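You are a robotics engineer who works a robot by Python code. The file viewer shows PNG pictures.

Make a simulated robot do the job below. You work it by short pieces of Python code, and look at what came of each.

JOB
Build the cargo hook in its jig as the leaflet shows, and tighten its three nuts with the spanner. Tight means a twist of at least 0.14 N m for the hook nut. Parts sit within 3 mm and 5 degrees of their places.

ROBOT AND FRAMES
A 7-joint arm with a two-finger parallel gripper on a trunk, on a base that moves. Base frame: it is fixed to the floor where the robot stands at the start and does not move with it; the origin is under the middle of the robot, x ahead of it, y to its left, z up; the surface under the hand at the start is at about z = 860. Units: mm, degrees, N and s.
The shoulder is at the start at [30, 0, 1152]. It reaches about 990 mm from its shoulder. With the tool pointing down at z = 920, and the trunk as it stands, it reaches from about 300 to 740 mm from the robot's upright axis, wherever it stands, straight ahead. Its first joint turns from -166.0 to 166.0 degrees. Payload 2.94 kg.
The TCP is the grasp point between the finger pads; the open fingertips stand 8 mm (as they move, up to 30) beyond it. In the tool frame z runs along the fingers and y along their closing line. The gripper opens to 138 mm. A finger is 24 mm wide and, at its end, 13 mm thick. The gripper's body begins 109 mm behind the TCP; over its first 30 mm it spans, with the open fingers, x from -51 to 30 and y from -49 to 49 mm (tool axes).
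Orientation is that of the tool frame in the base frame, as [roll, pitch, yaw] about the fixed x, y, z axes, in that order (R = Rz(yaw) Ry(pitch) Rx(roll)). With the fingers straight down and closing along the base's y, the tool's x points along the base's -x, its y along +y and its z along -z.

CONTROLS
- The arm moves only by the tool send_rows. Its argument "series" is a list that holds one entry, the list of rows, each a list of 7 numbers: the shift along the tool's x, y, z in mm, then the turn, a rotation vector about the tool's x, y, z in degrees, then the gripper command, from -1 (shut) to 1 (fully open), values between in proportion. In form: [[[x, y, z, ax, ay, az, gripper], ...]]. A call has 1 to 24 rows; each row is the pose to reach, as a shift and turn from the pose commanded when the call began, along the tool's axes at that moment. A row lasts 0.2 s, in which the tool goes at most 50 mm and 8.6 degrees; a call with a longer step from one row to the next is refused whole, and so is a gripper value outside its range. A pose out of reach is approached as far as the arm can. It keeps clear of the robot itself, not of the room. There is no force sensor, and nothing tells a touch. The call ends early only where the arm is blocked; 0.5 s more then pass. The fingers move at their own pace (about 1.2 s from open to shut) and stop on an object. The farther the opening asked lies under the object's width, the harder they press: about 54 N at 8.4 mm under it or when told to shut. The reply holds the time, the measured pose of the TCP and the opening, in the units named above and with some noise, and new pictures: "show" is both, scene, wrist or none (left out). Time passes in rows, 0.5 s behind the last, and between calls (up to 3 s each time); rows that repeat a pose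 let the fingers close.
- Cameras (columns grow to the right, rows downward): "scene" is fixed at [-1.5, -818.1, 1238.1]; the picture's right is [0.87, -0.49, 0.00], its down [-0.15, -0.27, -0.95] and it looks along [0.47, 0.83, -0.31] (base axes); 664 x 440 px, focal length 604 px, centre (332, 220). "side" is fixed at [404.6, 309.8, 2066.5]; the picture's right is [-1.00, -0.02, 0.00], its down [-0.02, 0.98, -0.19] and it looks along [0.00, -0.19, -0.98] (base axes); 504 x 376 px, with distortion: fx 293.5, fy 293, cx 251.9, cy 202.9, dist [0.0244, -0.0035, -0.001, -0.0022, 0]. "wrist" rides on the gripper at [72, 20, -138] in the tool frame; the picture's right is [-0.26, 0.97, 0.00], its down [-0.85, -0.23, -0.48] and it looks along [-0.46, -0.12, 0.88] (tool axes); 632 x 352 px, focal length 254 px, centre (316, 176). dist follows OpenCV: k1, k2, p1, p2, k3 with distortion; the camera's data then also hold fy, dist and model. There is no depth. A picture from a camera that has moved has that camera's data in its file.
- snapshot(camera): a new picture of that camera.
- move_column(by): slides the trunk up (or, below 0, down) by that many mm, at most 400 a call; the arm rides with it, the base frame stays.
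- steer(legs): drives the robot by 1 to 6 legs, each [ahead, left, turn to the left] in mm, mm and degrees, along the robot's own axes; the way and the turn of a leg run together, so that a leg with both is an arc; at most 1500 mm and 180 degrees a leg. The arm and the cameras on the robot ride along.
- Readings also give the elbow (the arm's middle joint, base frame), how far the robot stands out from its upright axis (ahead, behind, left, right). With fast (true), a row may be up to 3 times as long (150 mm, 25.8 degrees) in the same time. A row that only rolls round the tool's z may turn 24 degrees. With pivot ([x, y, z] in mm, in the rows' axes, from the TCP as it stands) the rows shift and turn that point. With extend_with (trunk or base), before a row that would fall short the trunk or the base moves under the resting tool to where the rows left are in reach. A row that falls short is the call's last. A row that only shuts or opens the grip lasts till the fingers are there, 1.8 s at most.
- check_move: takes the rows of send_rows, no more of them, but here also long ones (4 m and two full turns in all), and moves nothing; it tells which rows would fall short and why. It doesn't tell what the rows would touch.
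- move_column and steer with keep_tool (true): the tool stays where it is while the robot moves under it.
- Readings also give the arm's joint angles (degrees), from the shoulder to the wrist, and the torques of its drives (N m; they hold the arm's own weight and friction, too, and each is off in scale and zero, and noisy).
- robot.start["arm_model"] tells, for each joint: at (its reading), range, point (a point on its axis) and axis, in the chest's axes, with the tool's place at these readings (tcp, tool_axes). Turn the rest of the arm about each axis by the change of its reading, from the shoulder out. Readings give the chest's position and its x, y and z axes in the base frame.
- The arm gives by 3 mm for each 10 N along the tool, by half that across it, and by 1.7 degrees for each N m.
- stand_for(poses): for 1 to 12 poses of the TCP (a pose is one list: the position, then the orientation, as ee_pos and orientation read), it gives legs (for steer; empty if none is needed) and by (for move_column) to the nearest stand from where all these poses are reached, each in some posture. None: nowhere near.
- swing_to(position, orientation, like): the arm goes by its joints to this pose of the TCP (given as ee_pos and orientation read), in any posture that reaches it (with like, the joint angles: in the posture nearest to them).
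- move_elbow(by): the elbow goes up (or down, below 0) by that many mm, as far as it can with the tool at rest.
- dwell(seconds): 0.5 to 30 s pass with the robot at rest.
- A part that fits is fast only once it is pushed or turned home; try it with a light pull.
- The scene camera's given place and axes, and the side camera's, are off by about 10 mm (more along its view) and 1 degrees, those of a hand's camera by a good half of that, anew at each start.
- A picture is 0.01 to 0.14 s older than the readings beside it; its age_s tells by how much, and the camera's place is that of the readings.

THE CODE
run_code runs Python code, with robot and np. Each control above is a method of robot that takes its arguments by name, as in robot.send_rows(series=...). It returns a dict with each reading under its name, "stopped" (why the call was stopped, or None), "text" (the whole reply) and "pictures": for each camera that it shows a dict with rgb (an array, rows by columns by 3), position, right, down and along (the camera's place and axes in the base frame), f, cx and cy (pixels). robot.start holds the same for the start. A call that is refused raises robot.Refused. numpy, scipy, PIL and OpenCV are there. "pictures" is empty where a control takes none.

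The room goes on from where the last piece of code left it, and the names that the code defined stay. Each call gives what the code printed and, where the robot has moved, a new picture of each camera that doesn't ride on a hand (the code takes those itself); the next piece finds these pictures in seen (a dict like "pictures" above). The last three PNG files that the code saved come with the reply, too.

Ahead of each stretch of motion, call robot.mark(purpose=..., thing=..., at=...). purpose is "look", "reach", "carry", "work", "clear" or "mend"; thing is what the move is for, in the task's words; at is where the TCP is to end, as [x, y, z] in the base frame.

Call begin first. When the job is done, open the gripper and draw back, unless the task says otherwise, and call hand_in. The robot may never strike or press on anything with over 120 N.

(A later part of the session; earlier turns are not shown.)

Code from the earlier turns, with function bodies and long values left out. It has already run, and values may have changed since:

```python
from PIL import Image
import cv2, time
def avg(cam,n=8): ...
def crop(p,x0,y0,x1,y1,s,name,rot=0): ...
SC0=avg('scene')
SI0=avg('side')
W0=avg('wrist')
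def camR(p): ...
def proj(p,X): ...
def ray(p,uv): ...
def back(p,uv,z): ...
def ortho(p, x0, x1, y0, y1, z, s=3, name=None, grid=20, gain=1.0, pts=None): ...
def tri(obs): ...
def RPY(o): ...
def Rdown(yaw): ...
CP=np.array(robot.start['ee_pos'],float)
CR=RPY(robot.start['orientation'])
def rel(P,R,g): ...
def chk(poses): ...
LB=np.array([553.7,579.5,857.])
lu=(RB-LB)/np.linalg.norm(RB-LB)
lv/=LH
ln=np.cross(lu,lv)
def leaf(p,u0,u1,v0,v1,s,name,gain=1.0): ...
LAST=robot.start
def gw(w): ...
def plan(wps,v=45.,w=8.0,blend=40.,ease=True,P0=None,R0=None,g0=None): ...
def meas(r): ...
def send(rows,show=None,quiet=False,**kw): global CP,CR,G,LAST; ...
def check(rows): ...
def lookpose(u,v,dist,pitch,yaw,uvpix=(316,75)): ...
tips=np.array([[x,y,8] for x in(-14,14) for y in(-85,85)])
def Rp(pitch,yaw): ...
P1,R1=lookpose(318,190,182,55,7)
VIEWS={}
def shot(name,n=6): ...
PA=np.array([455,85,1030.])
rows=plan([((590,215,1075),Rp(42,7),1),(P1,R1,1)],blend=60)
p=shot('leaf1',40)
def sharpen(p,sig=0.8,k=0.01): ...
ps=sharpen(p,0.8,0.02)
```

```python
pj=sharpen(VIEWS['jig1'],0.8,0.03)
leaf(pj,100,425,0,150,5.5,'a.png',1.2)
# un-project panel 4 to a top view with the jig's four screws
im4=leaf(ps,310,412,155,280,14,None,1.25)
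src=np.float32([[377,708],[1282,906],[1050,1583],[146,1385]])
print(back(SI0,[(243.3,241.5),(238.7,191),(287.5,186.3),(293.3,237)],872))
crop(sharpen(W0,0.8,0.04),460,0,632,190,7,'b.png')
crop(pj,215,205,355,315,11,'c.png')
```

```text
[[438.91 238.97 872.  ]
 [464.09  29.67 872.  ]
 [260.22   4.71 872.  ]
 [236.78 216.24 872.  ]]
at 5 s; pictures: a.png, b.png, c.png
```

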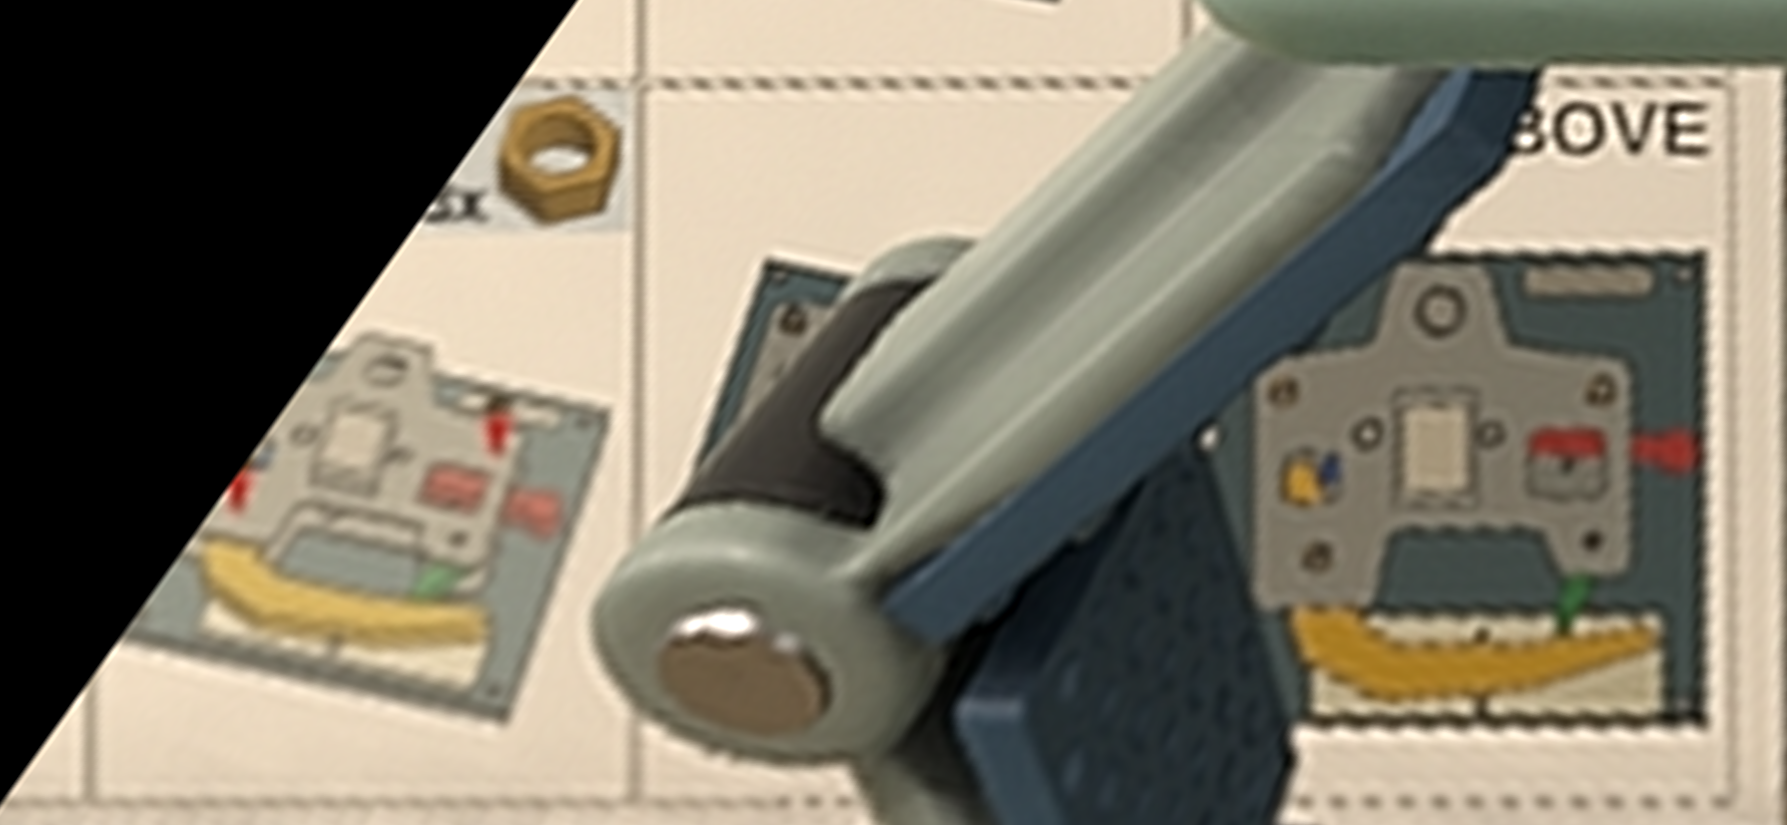

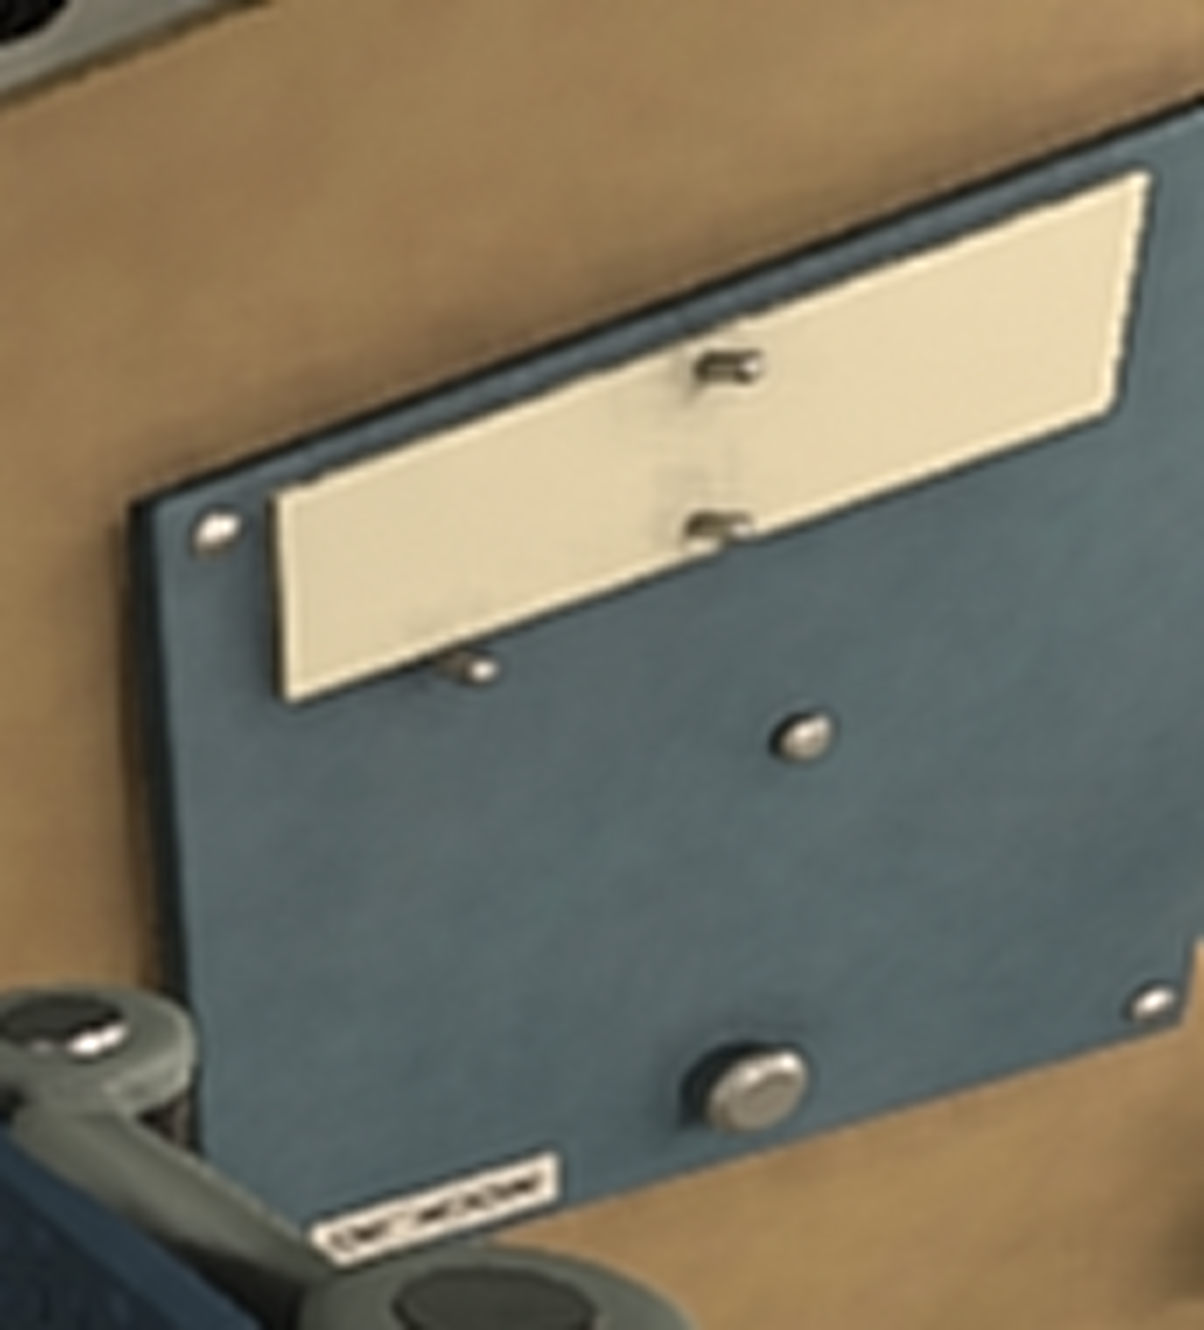

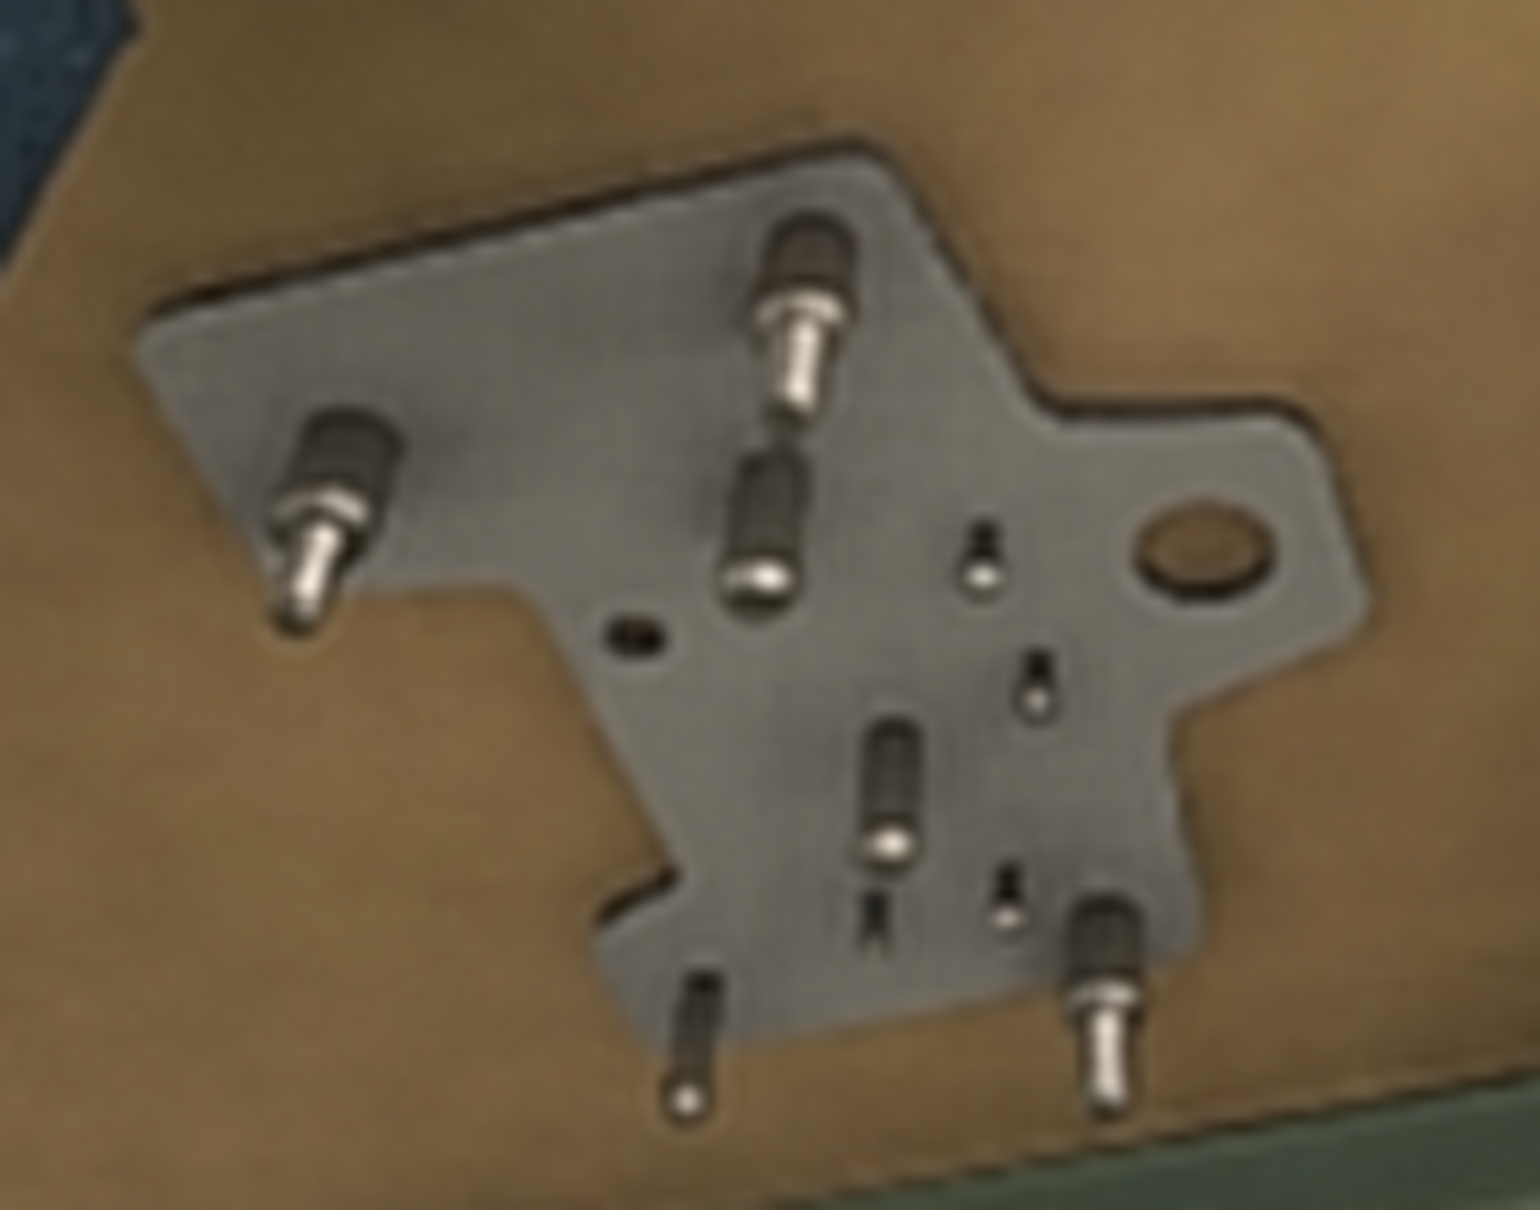

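```python
for k,p in VIEWS.items():
    Rt=RPY(p['ori']); 
    print(k,'cam in tool (ee)',Rt.inv().apply(p['position']-p['ee']),'(cmd)',p['CR'].inv().apply(p['position']-p['CP']))
    print((camR(p)@Rt.as_matrix()).round(4).tolist())
    print((camR(p)@p['CR'].as_matrix()).round(4).tolist())
def zoom(p,x0,y0,x1,y1,s,name=None,pts=None,gain=1.0,tick=5,lines=None):
    im=p['rgb'].astype(np.float32)
    M=np.float32([[1/s,0,x0],[0,1/s,y0]])
    c=cv2.warpAffine(im,M,(int((x1-x0)*s),int((y1-y0)*s)),flags=cv2.INTER_CUBIC|cv2.WARP_INVERSE_MAP)
    c=np.clip(c*gain,0,255).astype(np.uint8).copy()
    if tick:
        for x in range(int(np.ceil(x0/tick))*tick,int(x1),tick):
            for y in range(int(np.ceil(y0/tick))*tick,int(y1),tick):
                cv2.circle(c,(int((x-x0)*s),int((y-y0)*s)),1,(0,255,255),-1)
        st=tick*int(np.ceil(36/(tick*s)))
        for x in range(int(np.ceil(x0/st))*st,int(x1),st): cv2.putText(c,str(x),(int((x-x0)*s)-10,12),0,0.4,(255,255,255),1,cv2.LINE_AA)
        for y in range(int(np.ceil(y0/st))*st,int(y1),st): cv2.putText(c,str(y),(1,int((y-y0)*s)+4),0,0.4,(255,255,255),1,cv2.LINE_AA)
    if pts is not None:
        for q in pts: cv2.drawMarker(c,(int(round((q[0]-x0)*s)),int(round((q[1]-y0)*s))),(255,0,255),cv2.MARKER_CROSS,12,1)
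    if lines is not None:
        for L in lines:
            col=(255,0,255)
            if isinstance(L,tuple): L,col=L
            cv2.polylines(c,[np.round((np.array(L)-[x0,y0])*s*16).astype(np.int32)],False,col,1,cv2.LINE_AA,4)
    if name: Image.fromarray(c).save(name)
    return c
pl=sharpen(VIEWS['leaf1'],0.8,0.03)
def tool2w(p,X): return RPY(p['ori']).apply(X)+p['ee']
tp=np.array([[x,y,8] for y in(-68.8,68.8) for x in(12,-12)])
a=zoom(pl,175,170,240,245,12,pts=proj(pl,tool2w(pl,tp)),gain=1.5); b=zoom(pl,405,120,470,195,12,pts=proj(pl,tool2w(pl,tp)),gain=1.5)
Image.fromarray(np.hstack([a,b])).save('a.png')
a=zoom(pj,175,170,240,245,12,pts=proj(pj,tool2w(pj,tp)),gain=1.5); b=zoom(pj,405,120,470,195,12,pts=proj(pj,tool2w(pj,tp)),gain=1.5)
Image.fromarray(np.hstack([a,b])).save('b.png')
```

```text
start cam in tool (ee) [  72.16   19.7  -139.13] (cmd) [  72.16   19.7  -139.13]
[[-0.2626, 0.9649, 0.0], [-0.8494, -0.2311, -0.4745], [-0.4578, -0.1246, 0.8803]]
[[-0.2626, 0.9649, 0.0], [-0.8494, -0.2311, -0.4745], [-0.4578, -0.1246, 0.8803]]
jig1 cam in tool (ee) [  73.72   18.79 -138.44] (cmd) [  73.18   18.35 -138.1 ]
[[-0.2587, 0.966, 0.0028], [-0.8504, -0.2264, -0.475], [-0.4582, -0.1253, 0.88]]
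[[-0.2604, 0.9655, 0.0016], [-0.8508, -0.2287, -0.4731], [-0.4565, -0.1245, 0.881]]
leaf1 cam in tool (ee) [  73.66   18.85 -138.95] (cmd) [  72.71   19.54 -138.77]
[[-0.2616, 0.9652, 0.0012], [-0.8503, -0.2298, -0.4734], [-0.4567, -0.1249, 0.8808]]
[[-0.2616, 0.9652, -0.0022], [-0.8503, -0.2315, -0.4726], [-0.4567, -0.1218, 0.8813]]
at 5 s; pictures: a.png, b.png
```

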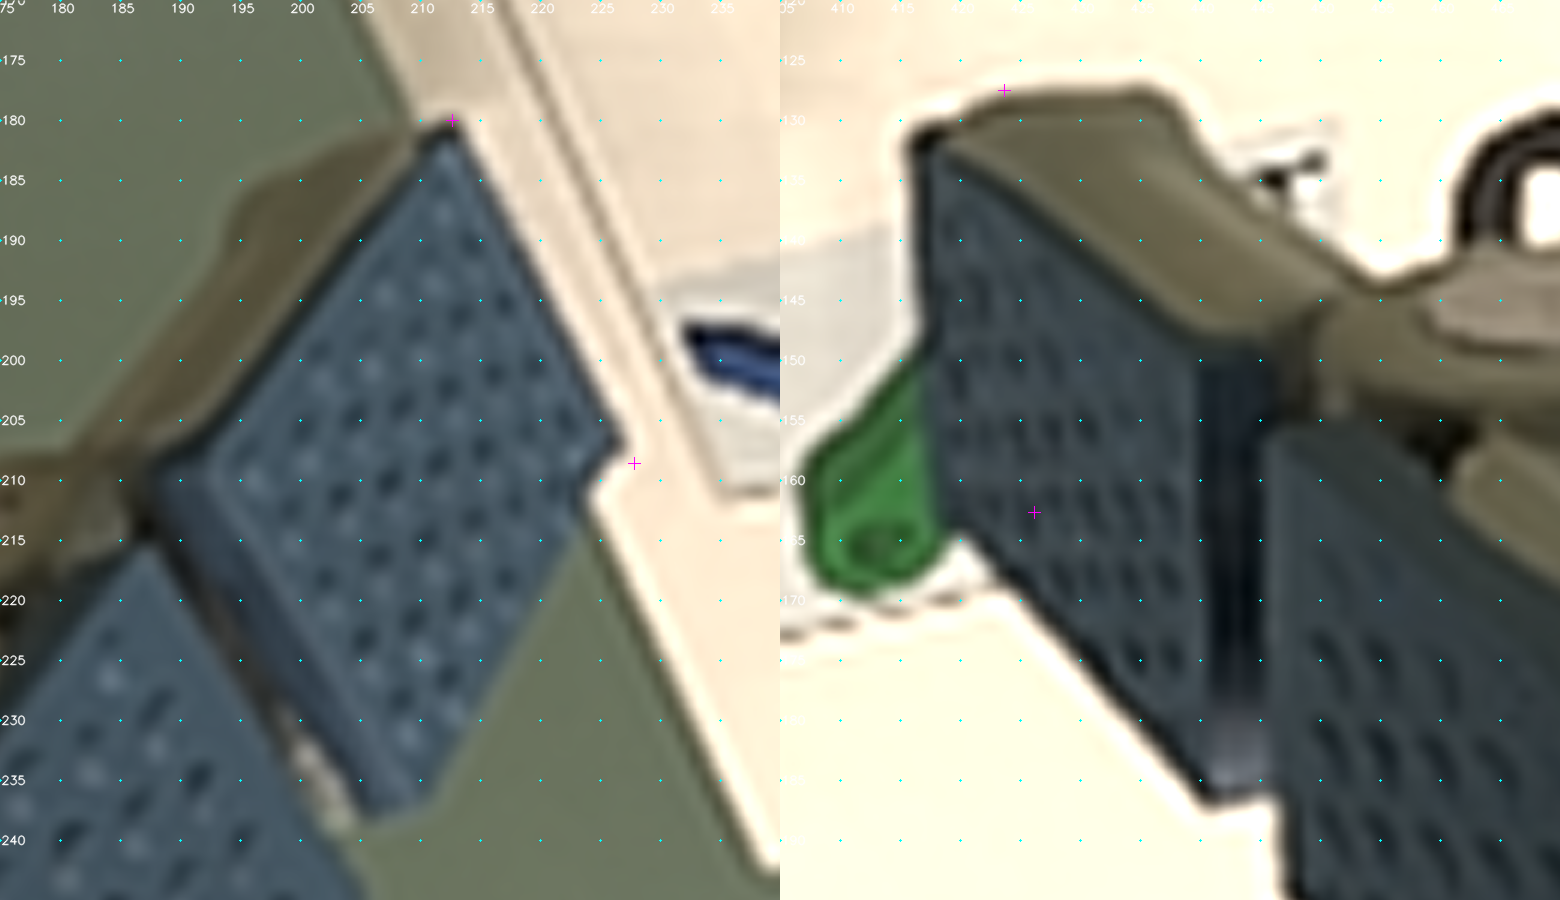

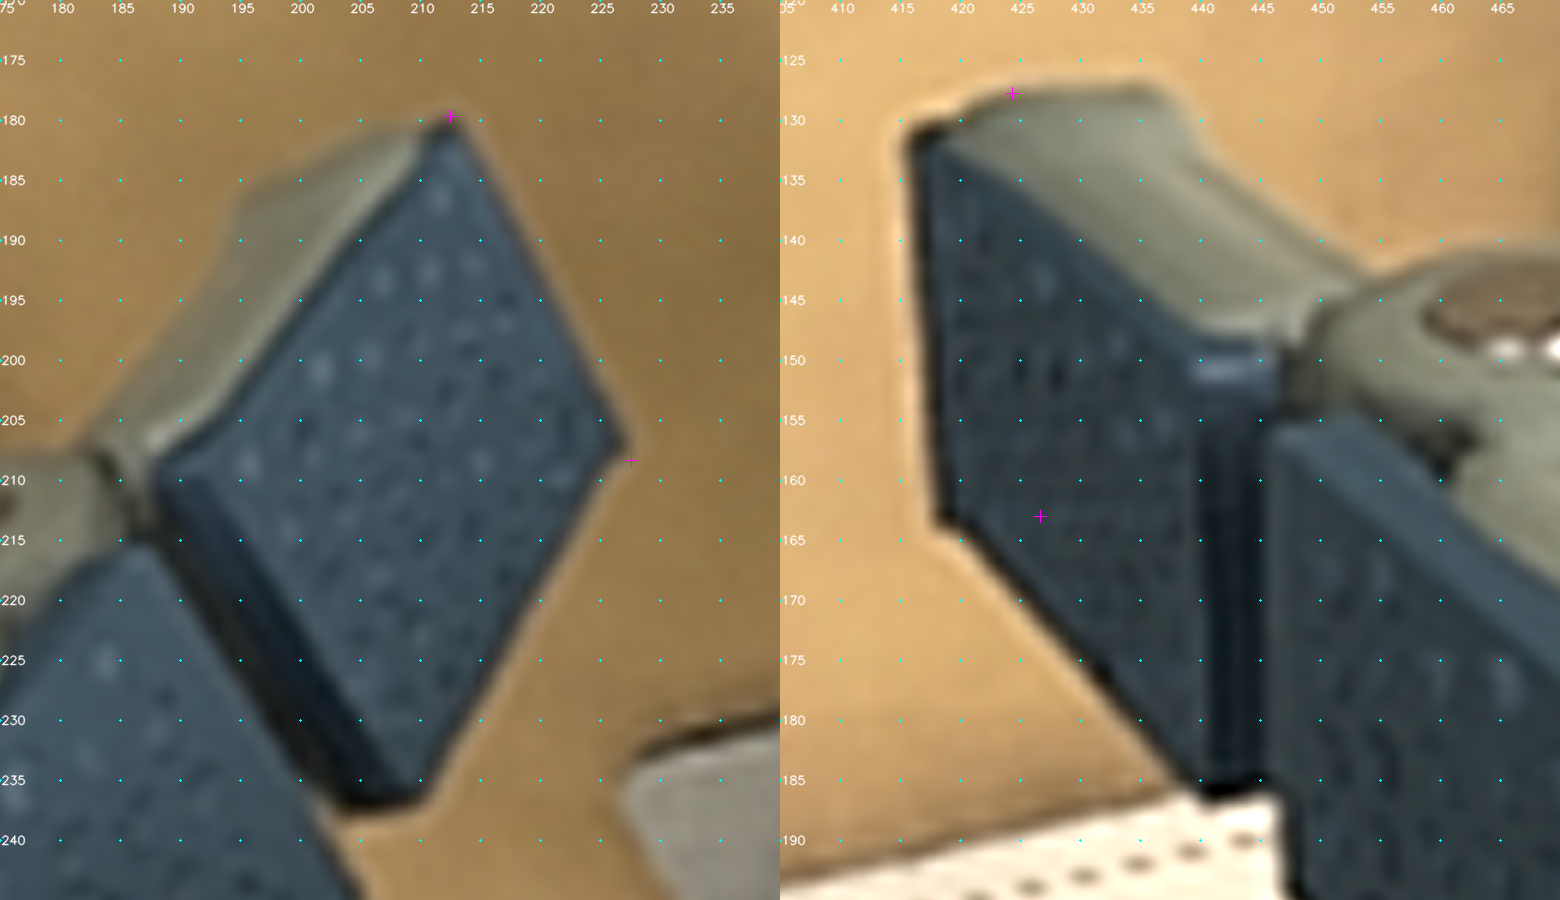

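```python
J1=VIEWS['jig1']; L1=VIEWS['leaf1']
a=zoom(SC0,398,203,510,262,14,'a.png')
zoom(pl,0,0,110,80,13,'b.png',gain=1.4)
print(back(J1,[(324.0,254.6),(272.3,262.5)],864), back(J1,[(283.6,257.3),(295.3,281.2)],888))
print(back(SI0,[(182.7,198.5),(183.4,177.3)],864))
```

```text
[[688.48  59.86 864.  ]
 [692.77 -27.84 864.  ]] [[660.1    1.43 888.  ]
 [714.85   8.6  888.  ]]
[[696.98  65.52 864.  ]
 [700.13 -26.26 864.  ]]
at 5 s; pictures: a.png, b.png
```

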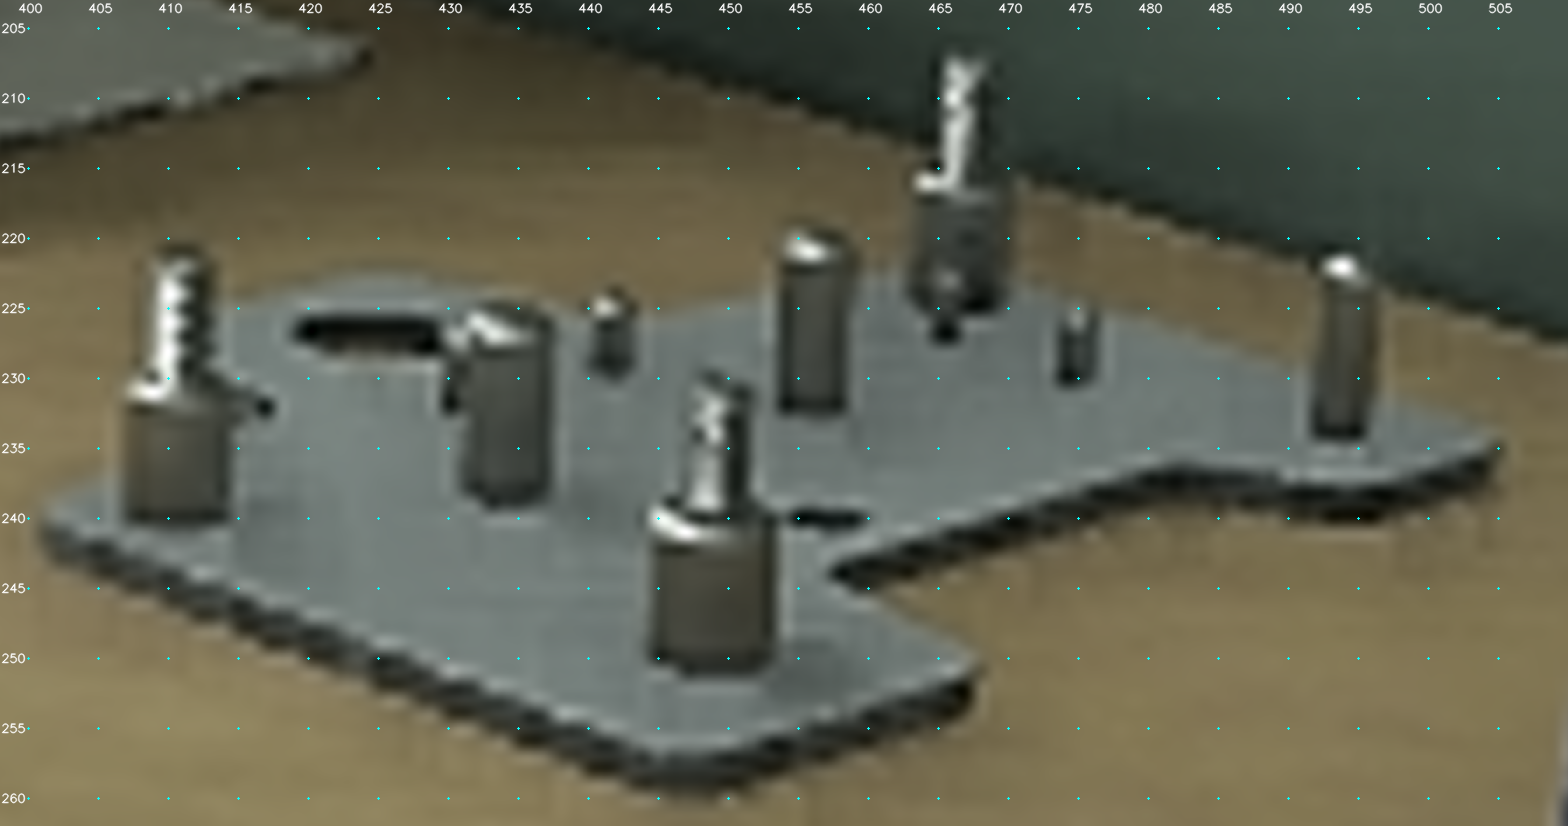

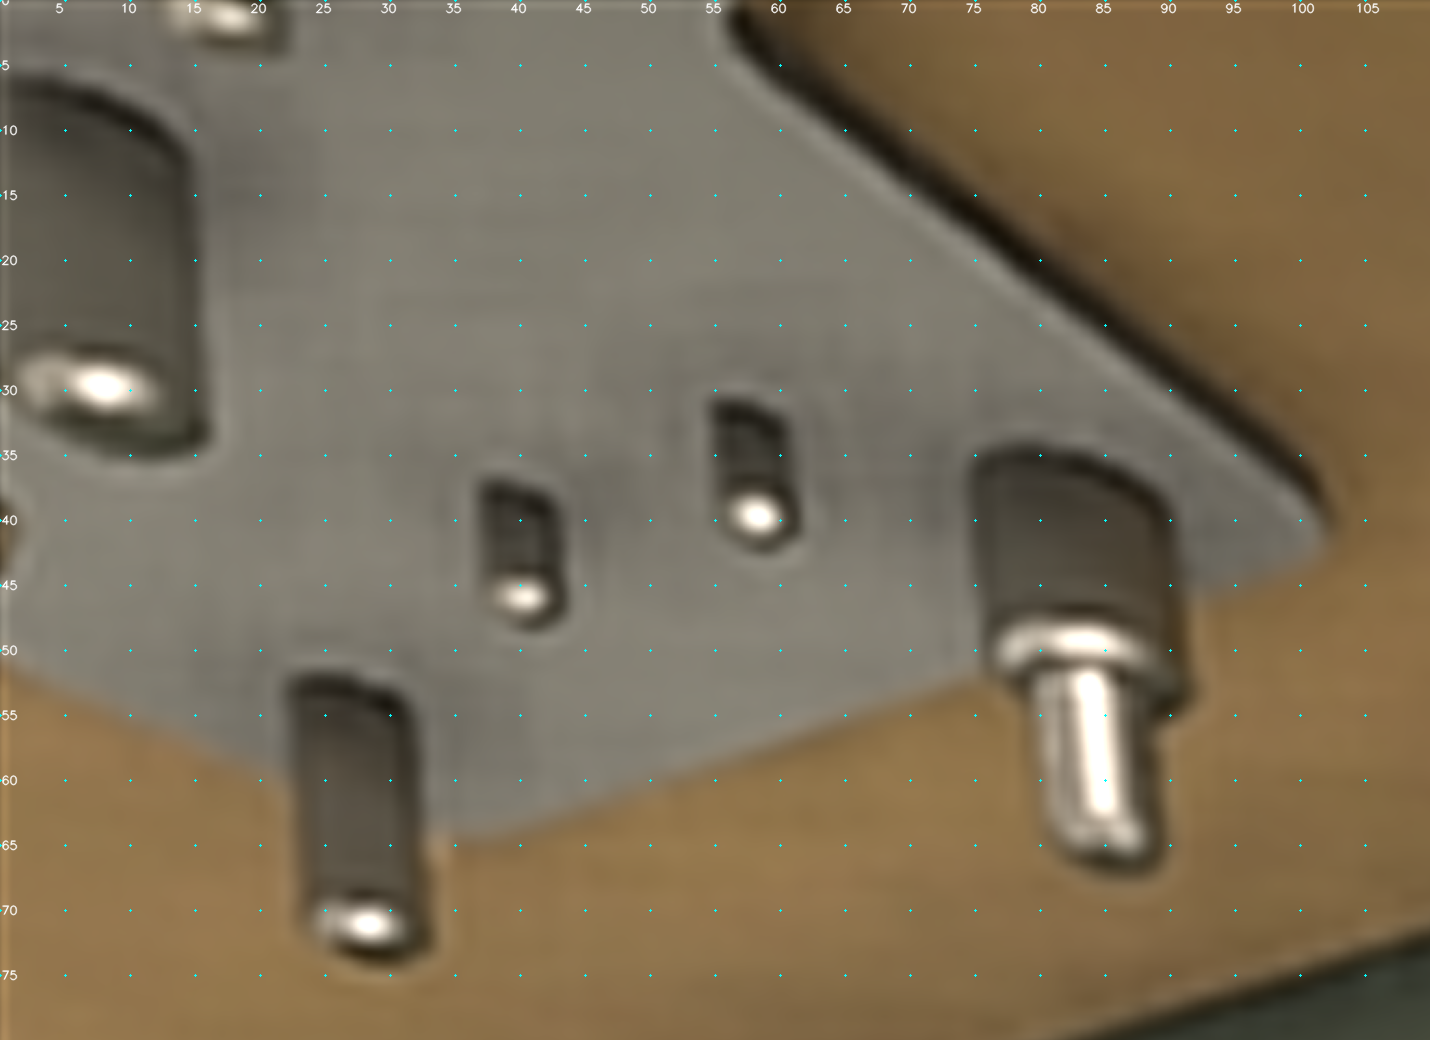

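```python
def tipz(w): return 8+100*(np.cos(np.arcsin(-0.06+w/200))-0.777)
def handpts(g):
    w=(g+1)*69; t=tipz(w); P=[]
    for sy in(-1,1):
        for x in(-13,13):
            P+=[[x,sy*w/2,t],[x,sy*(w/2+13),t],[x*1.4,sy*(w/2+30),t-45],[x*1.4,sy*(w/2+20),t-80]]
    for x in(-51,30):
        for y in(-55,55):
            for z in(-109,-180): P.append([x,y,z])
    for x in(55,100):
        for y in(-5,50):
            for z in(-120,-175): P.append([x,y,z])
    for a in np.arange(0,360,45):
        for z in(-200,-270,-320): P.append([55*np.cos(np.radians(a)),55*np.sin(np.radians(a)),z])
    return np.array(P,float)
def clearance(rows):
    best=[1e9,1e9]
    for P,R,g in rows:
        X=P+R.apply(handpts(g)); q=X-LB
        u=q@lu; v=q@lv; n=q@ln
        d=np.sqrt(np.maximum(0,np.maximum(-u,u-422))**2+np.maximum(0,v-303)**2+np.maximum(0,n)**2)
        best[0]=min(best[0],d.min())
        best[1]=min(best[1],(-(X[:,:2]-[835,130])@[0.995,0.1]).min())
    return 'leaflet %.0f wall %.0f'%tuple(best)
PB=np.array([692,5,975.])
rows=plan([((615,190,1090),Rp(42,15),gw(125)),((610,70,1050),Rp(15,55),gw(105)),(PB,Rp(0,97.5),gw(92))],blend=60)
print(len(rows),check(rows),clearance(rows))
robot.mark(purpose='reach',thing='back plate',at=[692,5,892])
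r=send(rows)
p=shot('plate1',16); crop(sharpen(p,0.8,0.03),0,0,632,352,3,'a.png')
```

```text
15 every row is in reach leaflet 39 wall 78
t 9.1 cmd [692.   5. 975.] err [-0.3 -1.4 -0.1] rot err [-0.04  0.3  -0.1 ] w 91.5 
  q [14.8, 60.9, 37.2, 51.3, -32.9, 76.3, -83.3] tq [-0.26, -23.78, 2.84, -6.41, -0.05, -0.05, 0.06] chest [-0.1, -0.4, 1151.9]
at 9 s; pictures: scene, side, a.png
```

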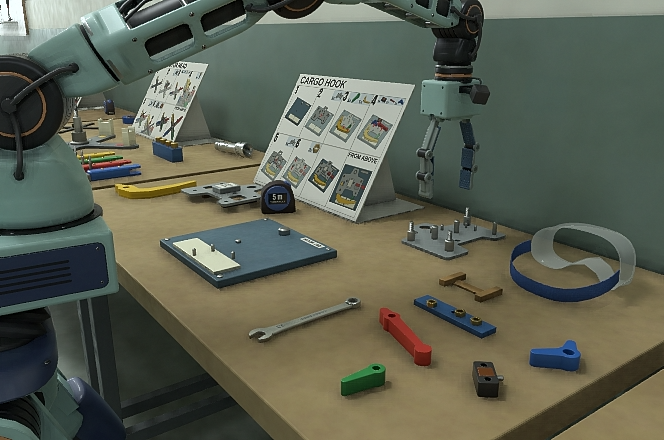

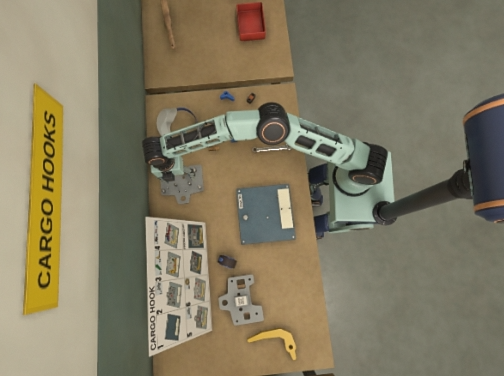

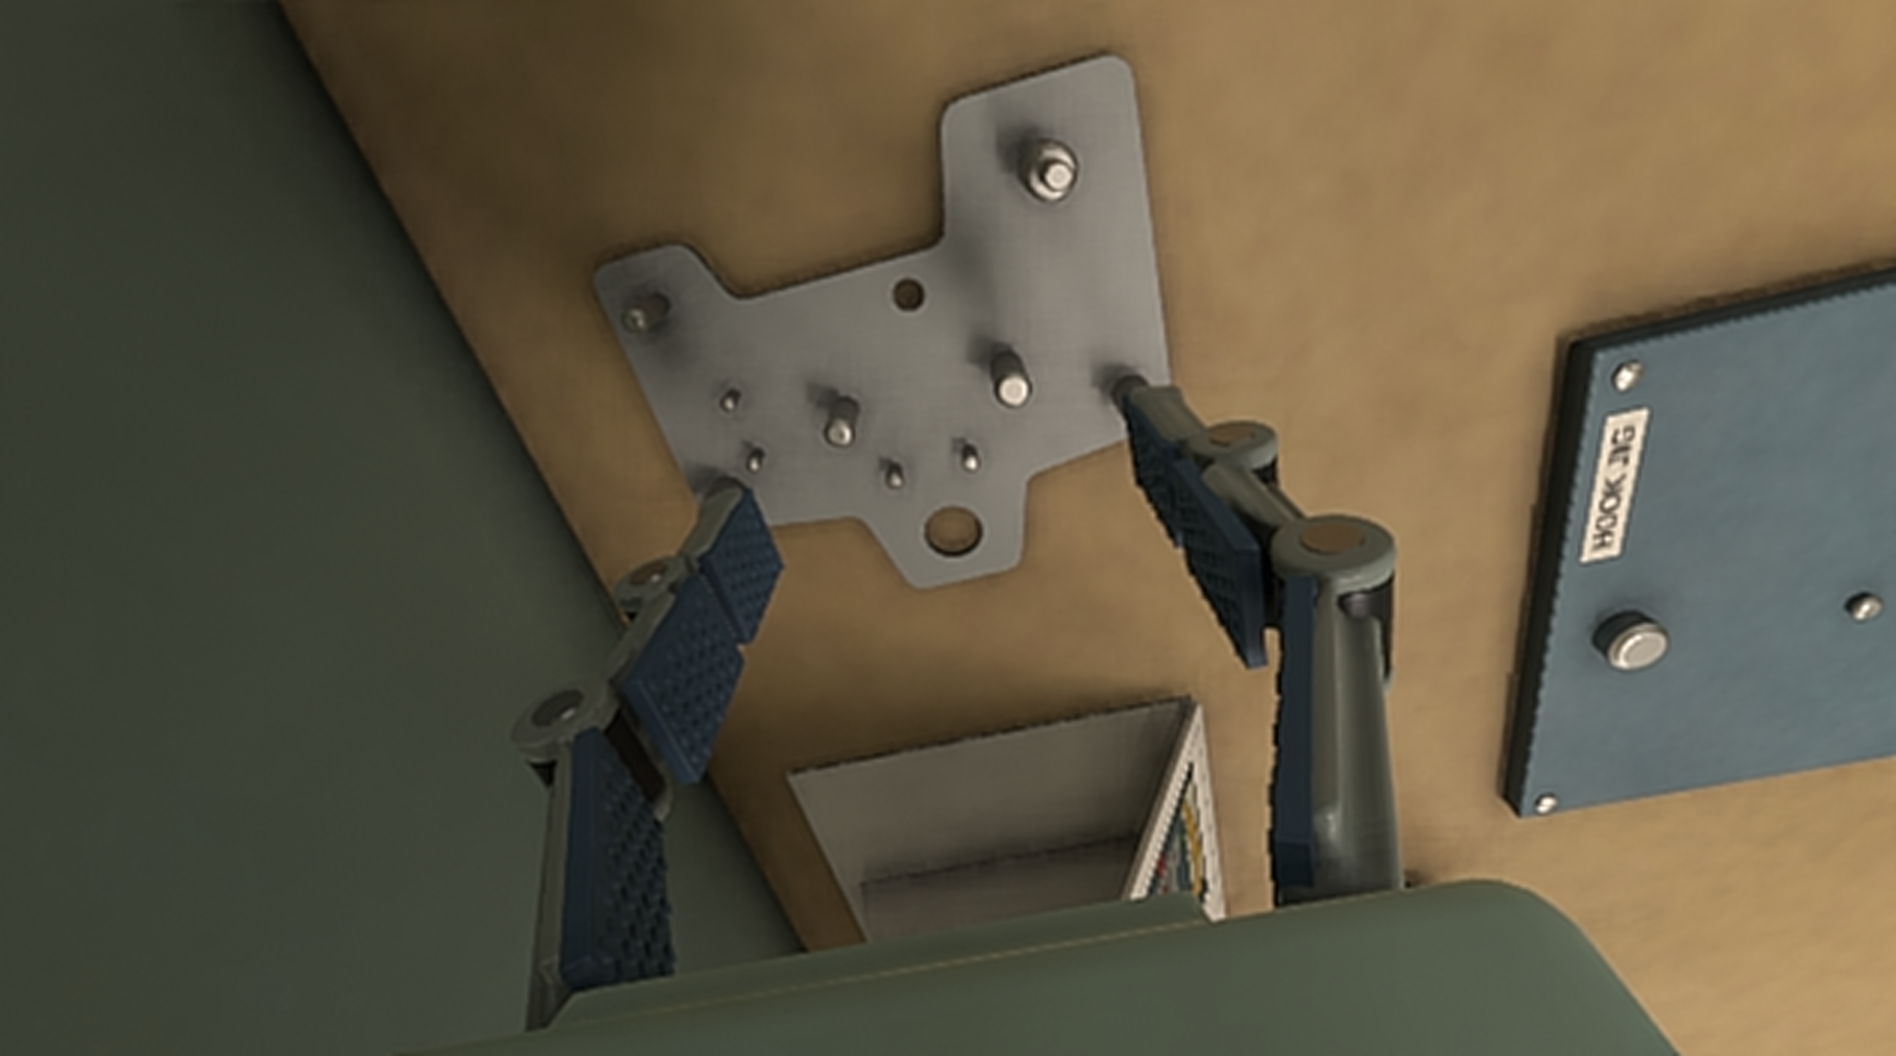

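```python
SC2=avg('scene',6); PL1=VIEWS['plate1']
SH={k:sharpen(v,0.8,0.03) for k,v in VIEWS.items()}
def mosaic(items,name,r=10,s=14,cols=6,gain=1.3):
    tiles=[]
    for it in items:
        p,uv,lab=it[:3]
        x0=int(round(uv[0]))-r; y0=int(round(uv[1]))-r
        t=zoom(p,x0,y0,x0+2*r,y0+2*r,s,pts=[uv],gain=gain,tick=5,lines=it[3] if len(it)>3 else None)
        cv2.putText(t,'%s %.1f %.1f'%(lab,uv[0],uv[1]),(4,t.shape[0]-6),0,0.45,(0,255,0),1,cv2.LINE_AA)
        tiles.append(np.pad(t,((2,2),(2,2),(0,0))))
    while len(tiles)%cols: tiles.append(np.zeros_like(tiles[0]))
    Image.fromarray(np.vstack([np.hstack(tiles[i:i+cols]) for i in range(0,len(tiles),cols)])).save(name)
OB={
 'jcFR':{'jig1':(266.3,136.5),'plate1':(530.5,116.0)},
 'jcFL':{'jig1':(456.0,85.0),'plate1':(507.0,271.5),'start':(628.0,146.0)},
 'bigpin':{'jig1':(360.8,88.0),'plate1':(546.3,214.3),'start':(567.8,155.0)},
 'smallpin':{'plate1':(621.2,201.7),'start':(574.7,104.6)},
 'scFR':{'jig1':(270.3,127.0),'plate1':(542.3,124.8)},
 'scFL':{'jig1':(447.8,78.0),'plate1':(515.0,267.5),'start':(624.3,142.7)},
 'bighole':{'jig1':(324.0,254.6),'plate1':(317.3,176.5)},
 'smallhole':{'jig1':(272.3,262.5),'plate1':(302.3,97.6)},
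 'bluepost':{'jig1':(283.6,257.3),'plate1':(337.3,129.5)},
 'redpost':{'jig1':(295.3,281.2),'plate1':(279.7,143.3),'leaf1':(8.3,30.5)},
 'greenpost':{'jig1':(277.0,304.6),'plate1':(211.7,106.3),'leaf1':(28.3,71.3)},
 'hookstud':{'jig1':(241.7,259.7),'plate1':(351.3,58.0)},
 'g1':{'jig1':(306.0,287.8),'plate1':(251.3,153.5),'leaf1':(58.3,39.8)},
 'g2':{'plate1':(242.7,133.8),'leaf1':(40.3,46.2)},
 'leafRB':{'jig1':(381.3,199.3),'plate1':(399.5,234.0),'start':(556.0,219.0)},
}
items=[(SH[v],uv,k+' '+v) for k,d in OB.items() for v,uv in d.items()]
mosaic(items[:20],'a.png',cols=5,r=12); mosaic(items[20:],'b.png',cols=5,r=12)
```

```text
at 9 s; pictures: a.png, b.png
```

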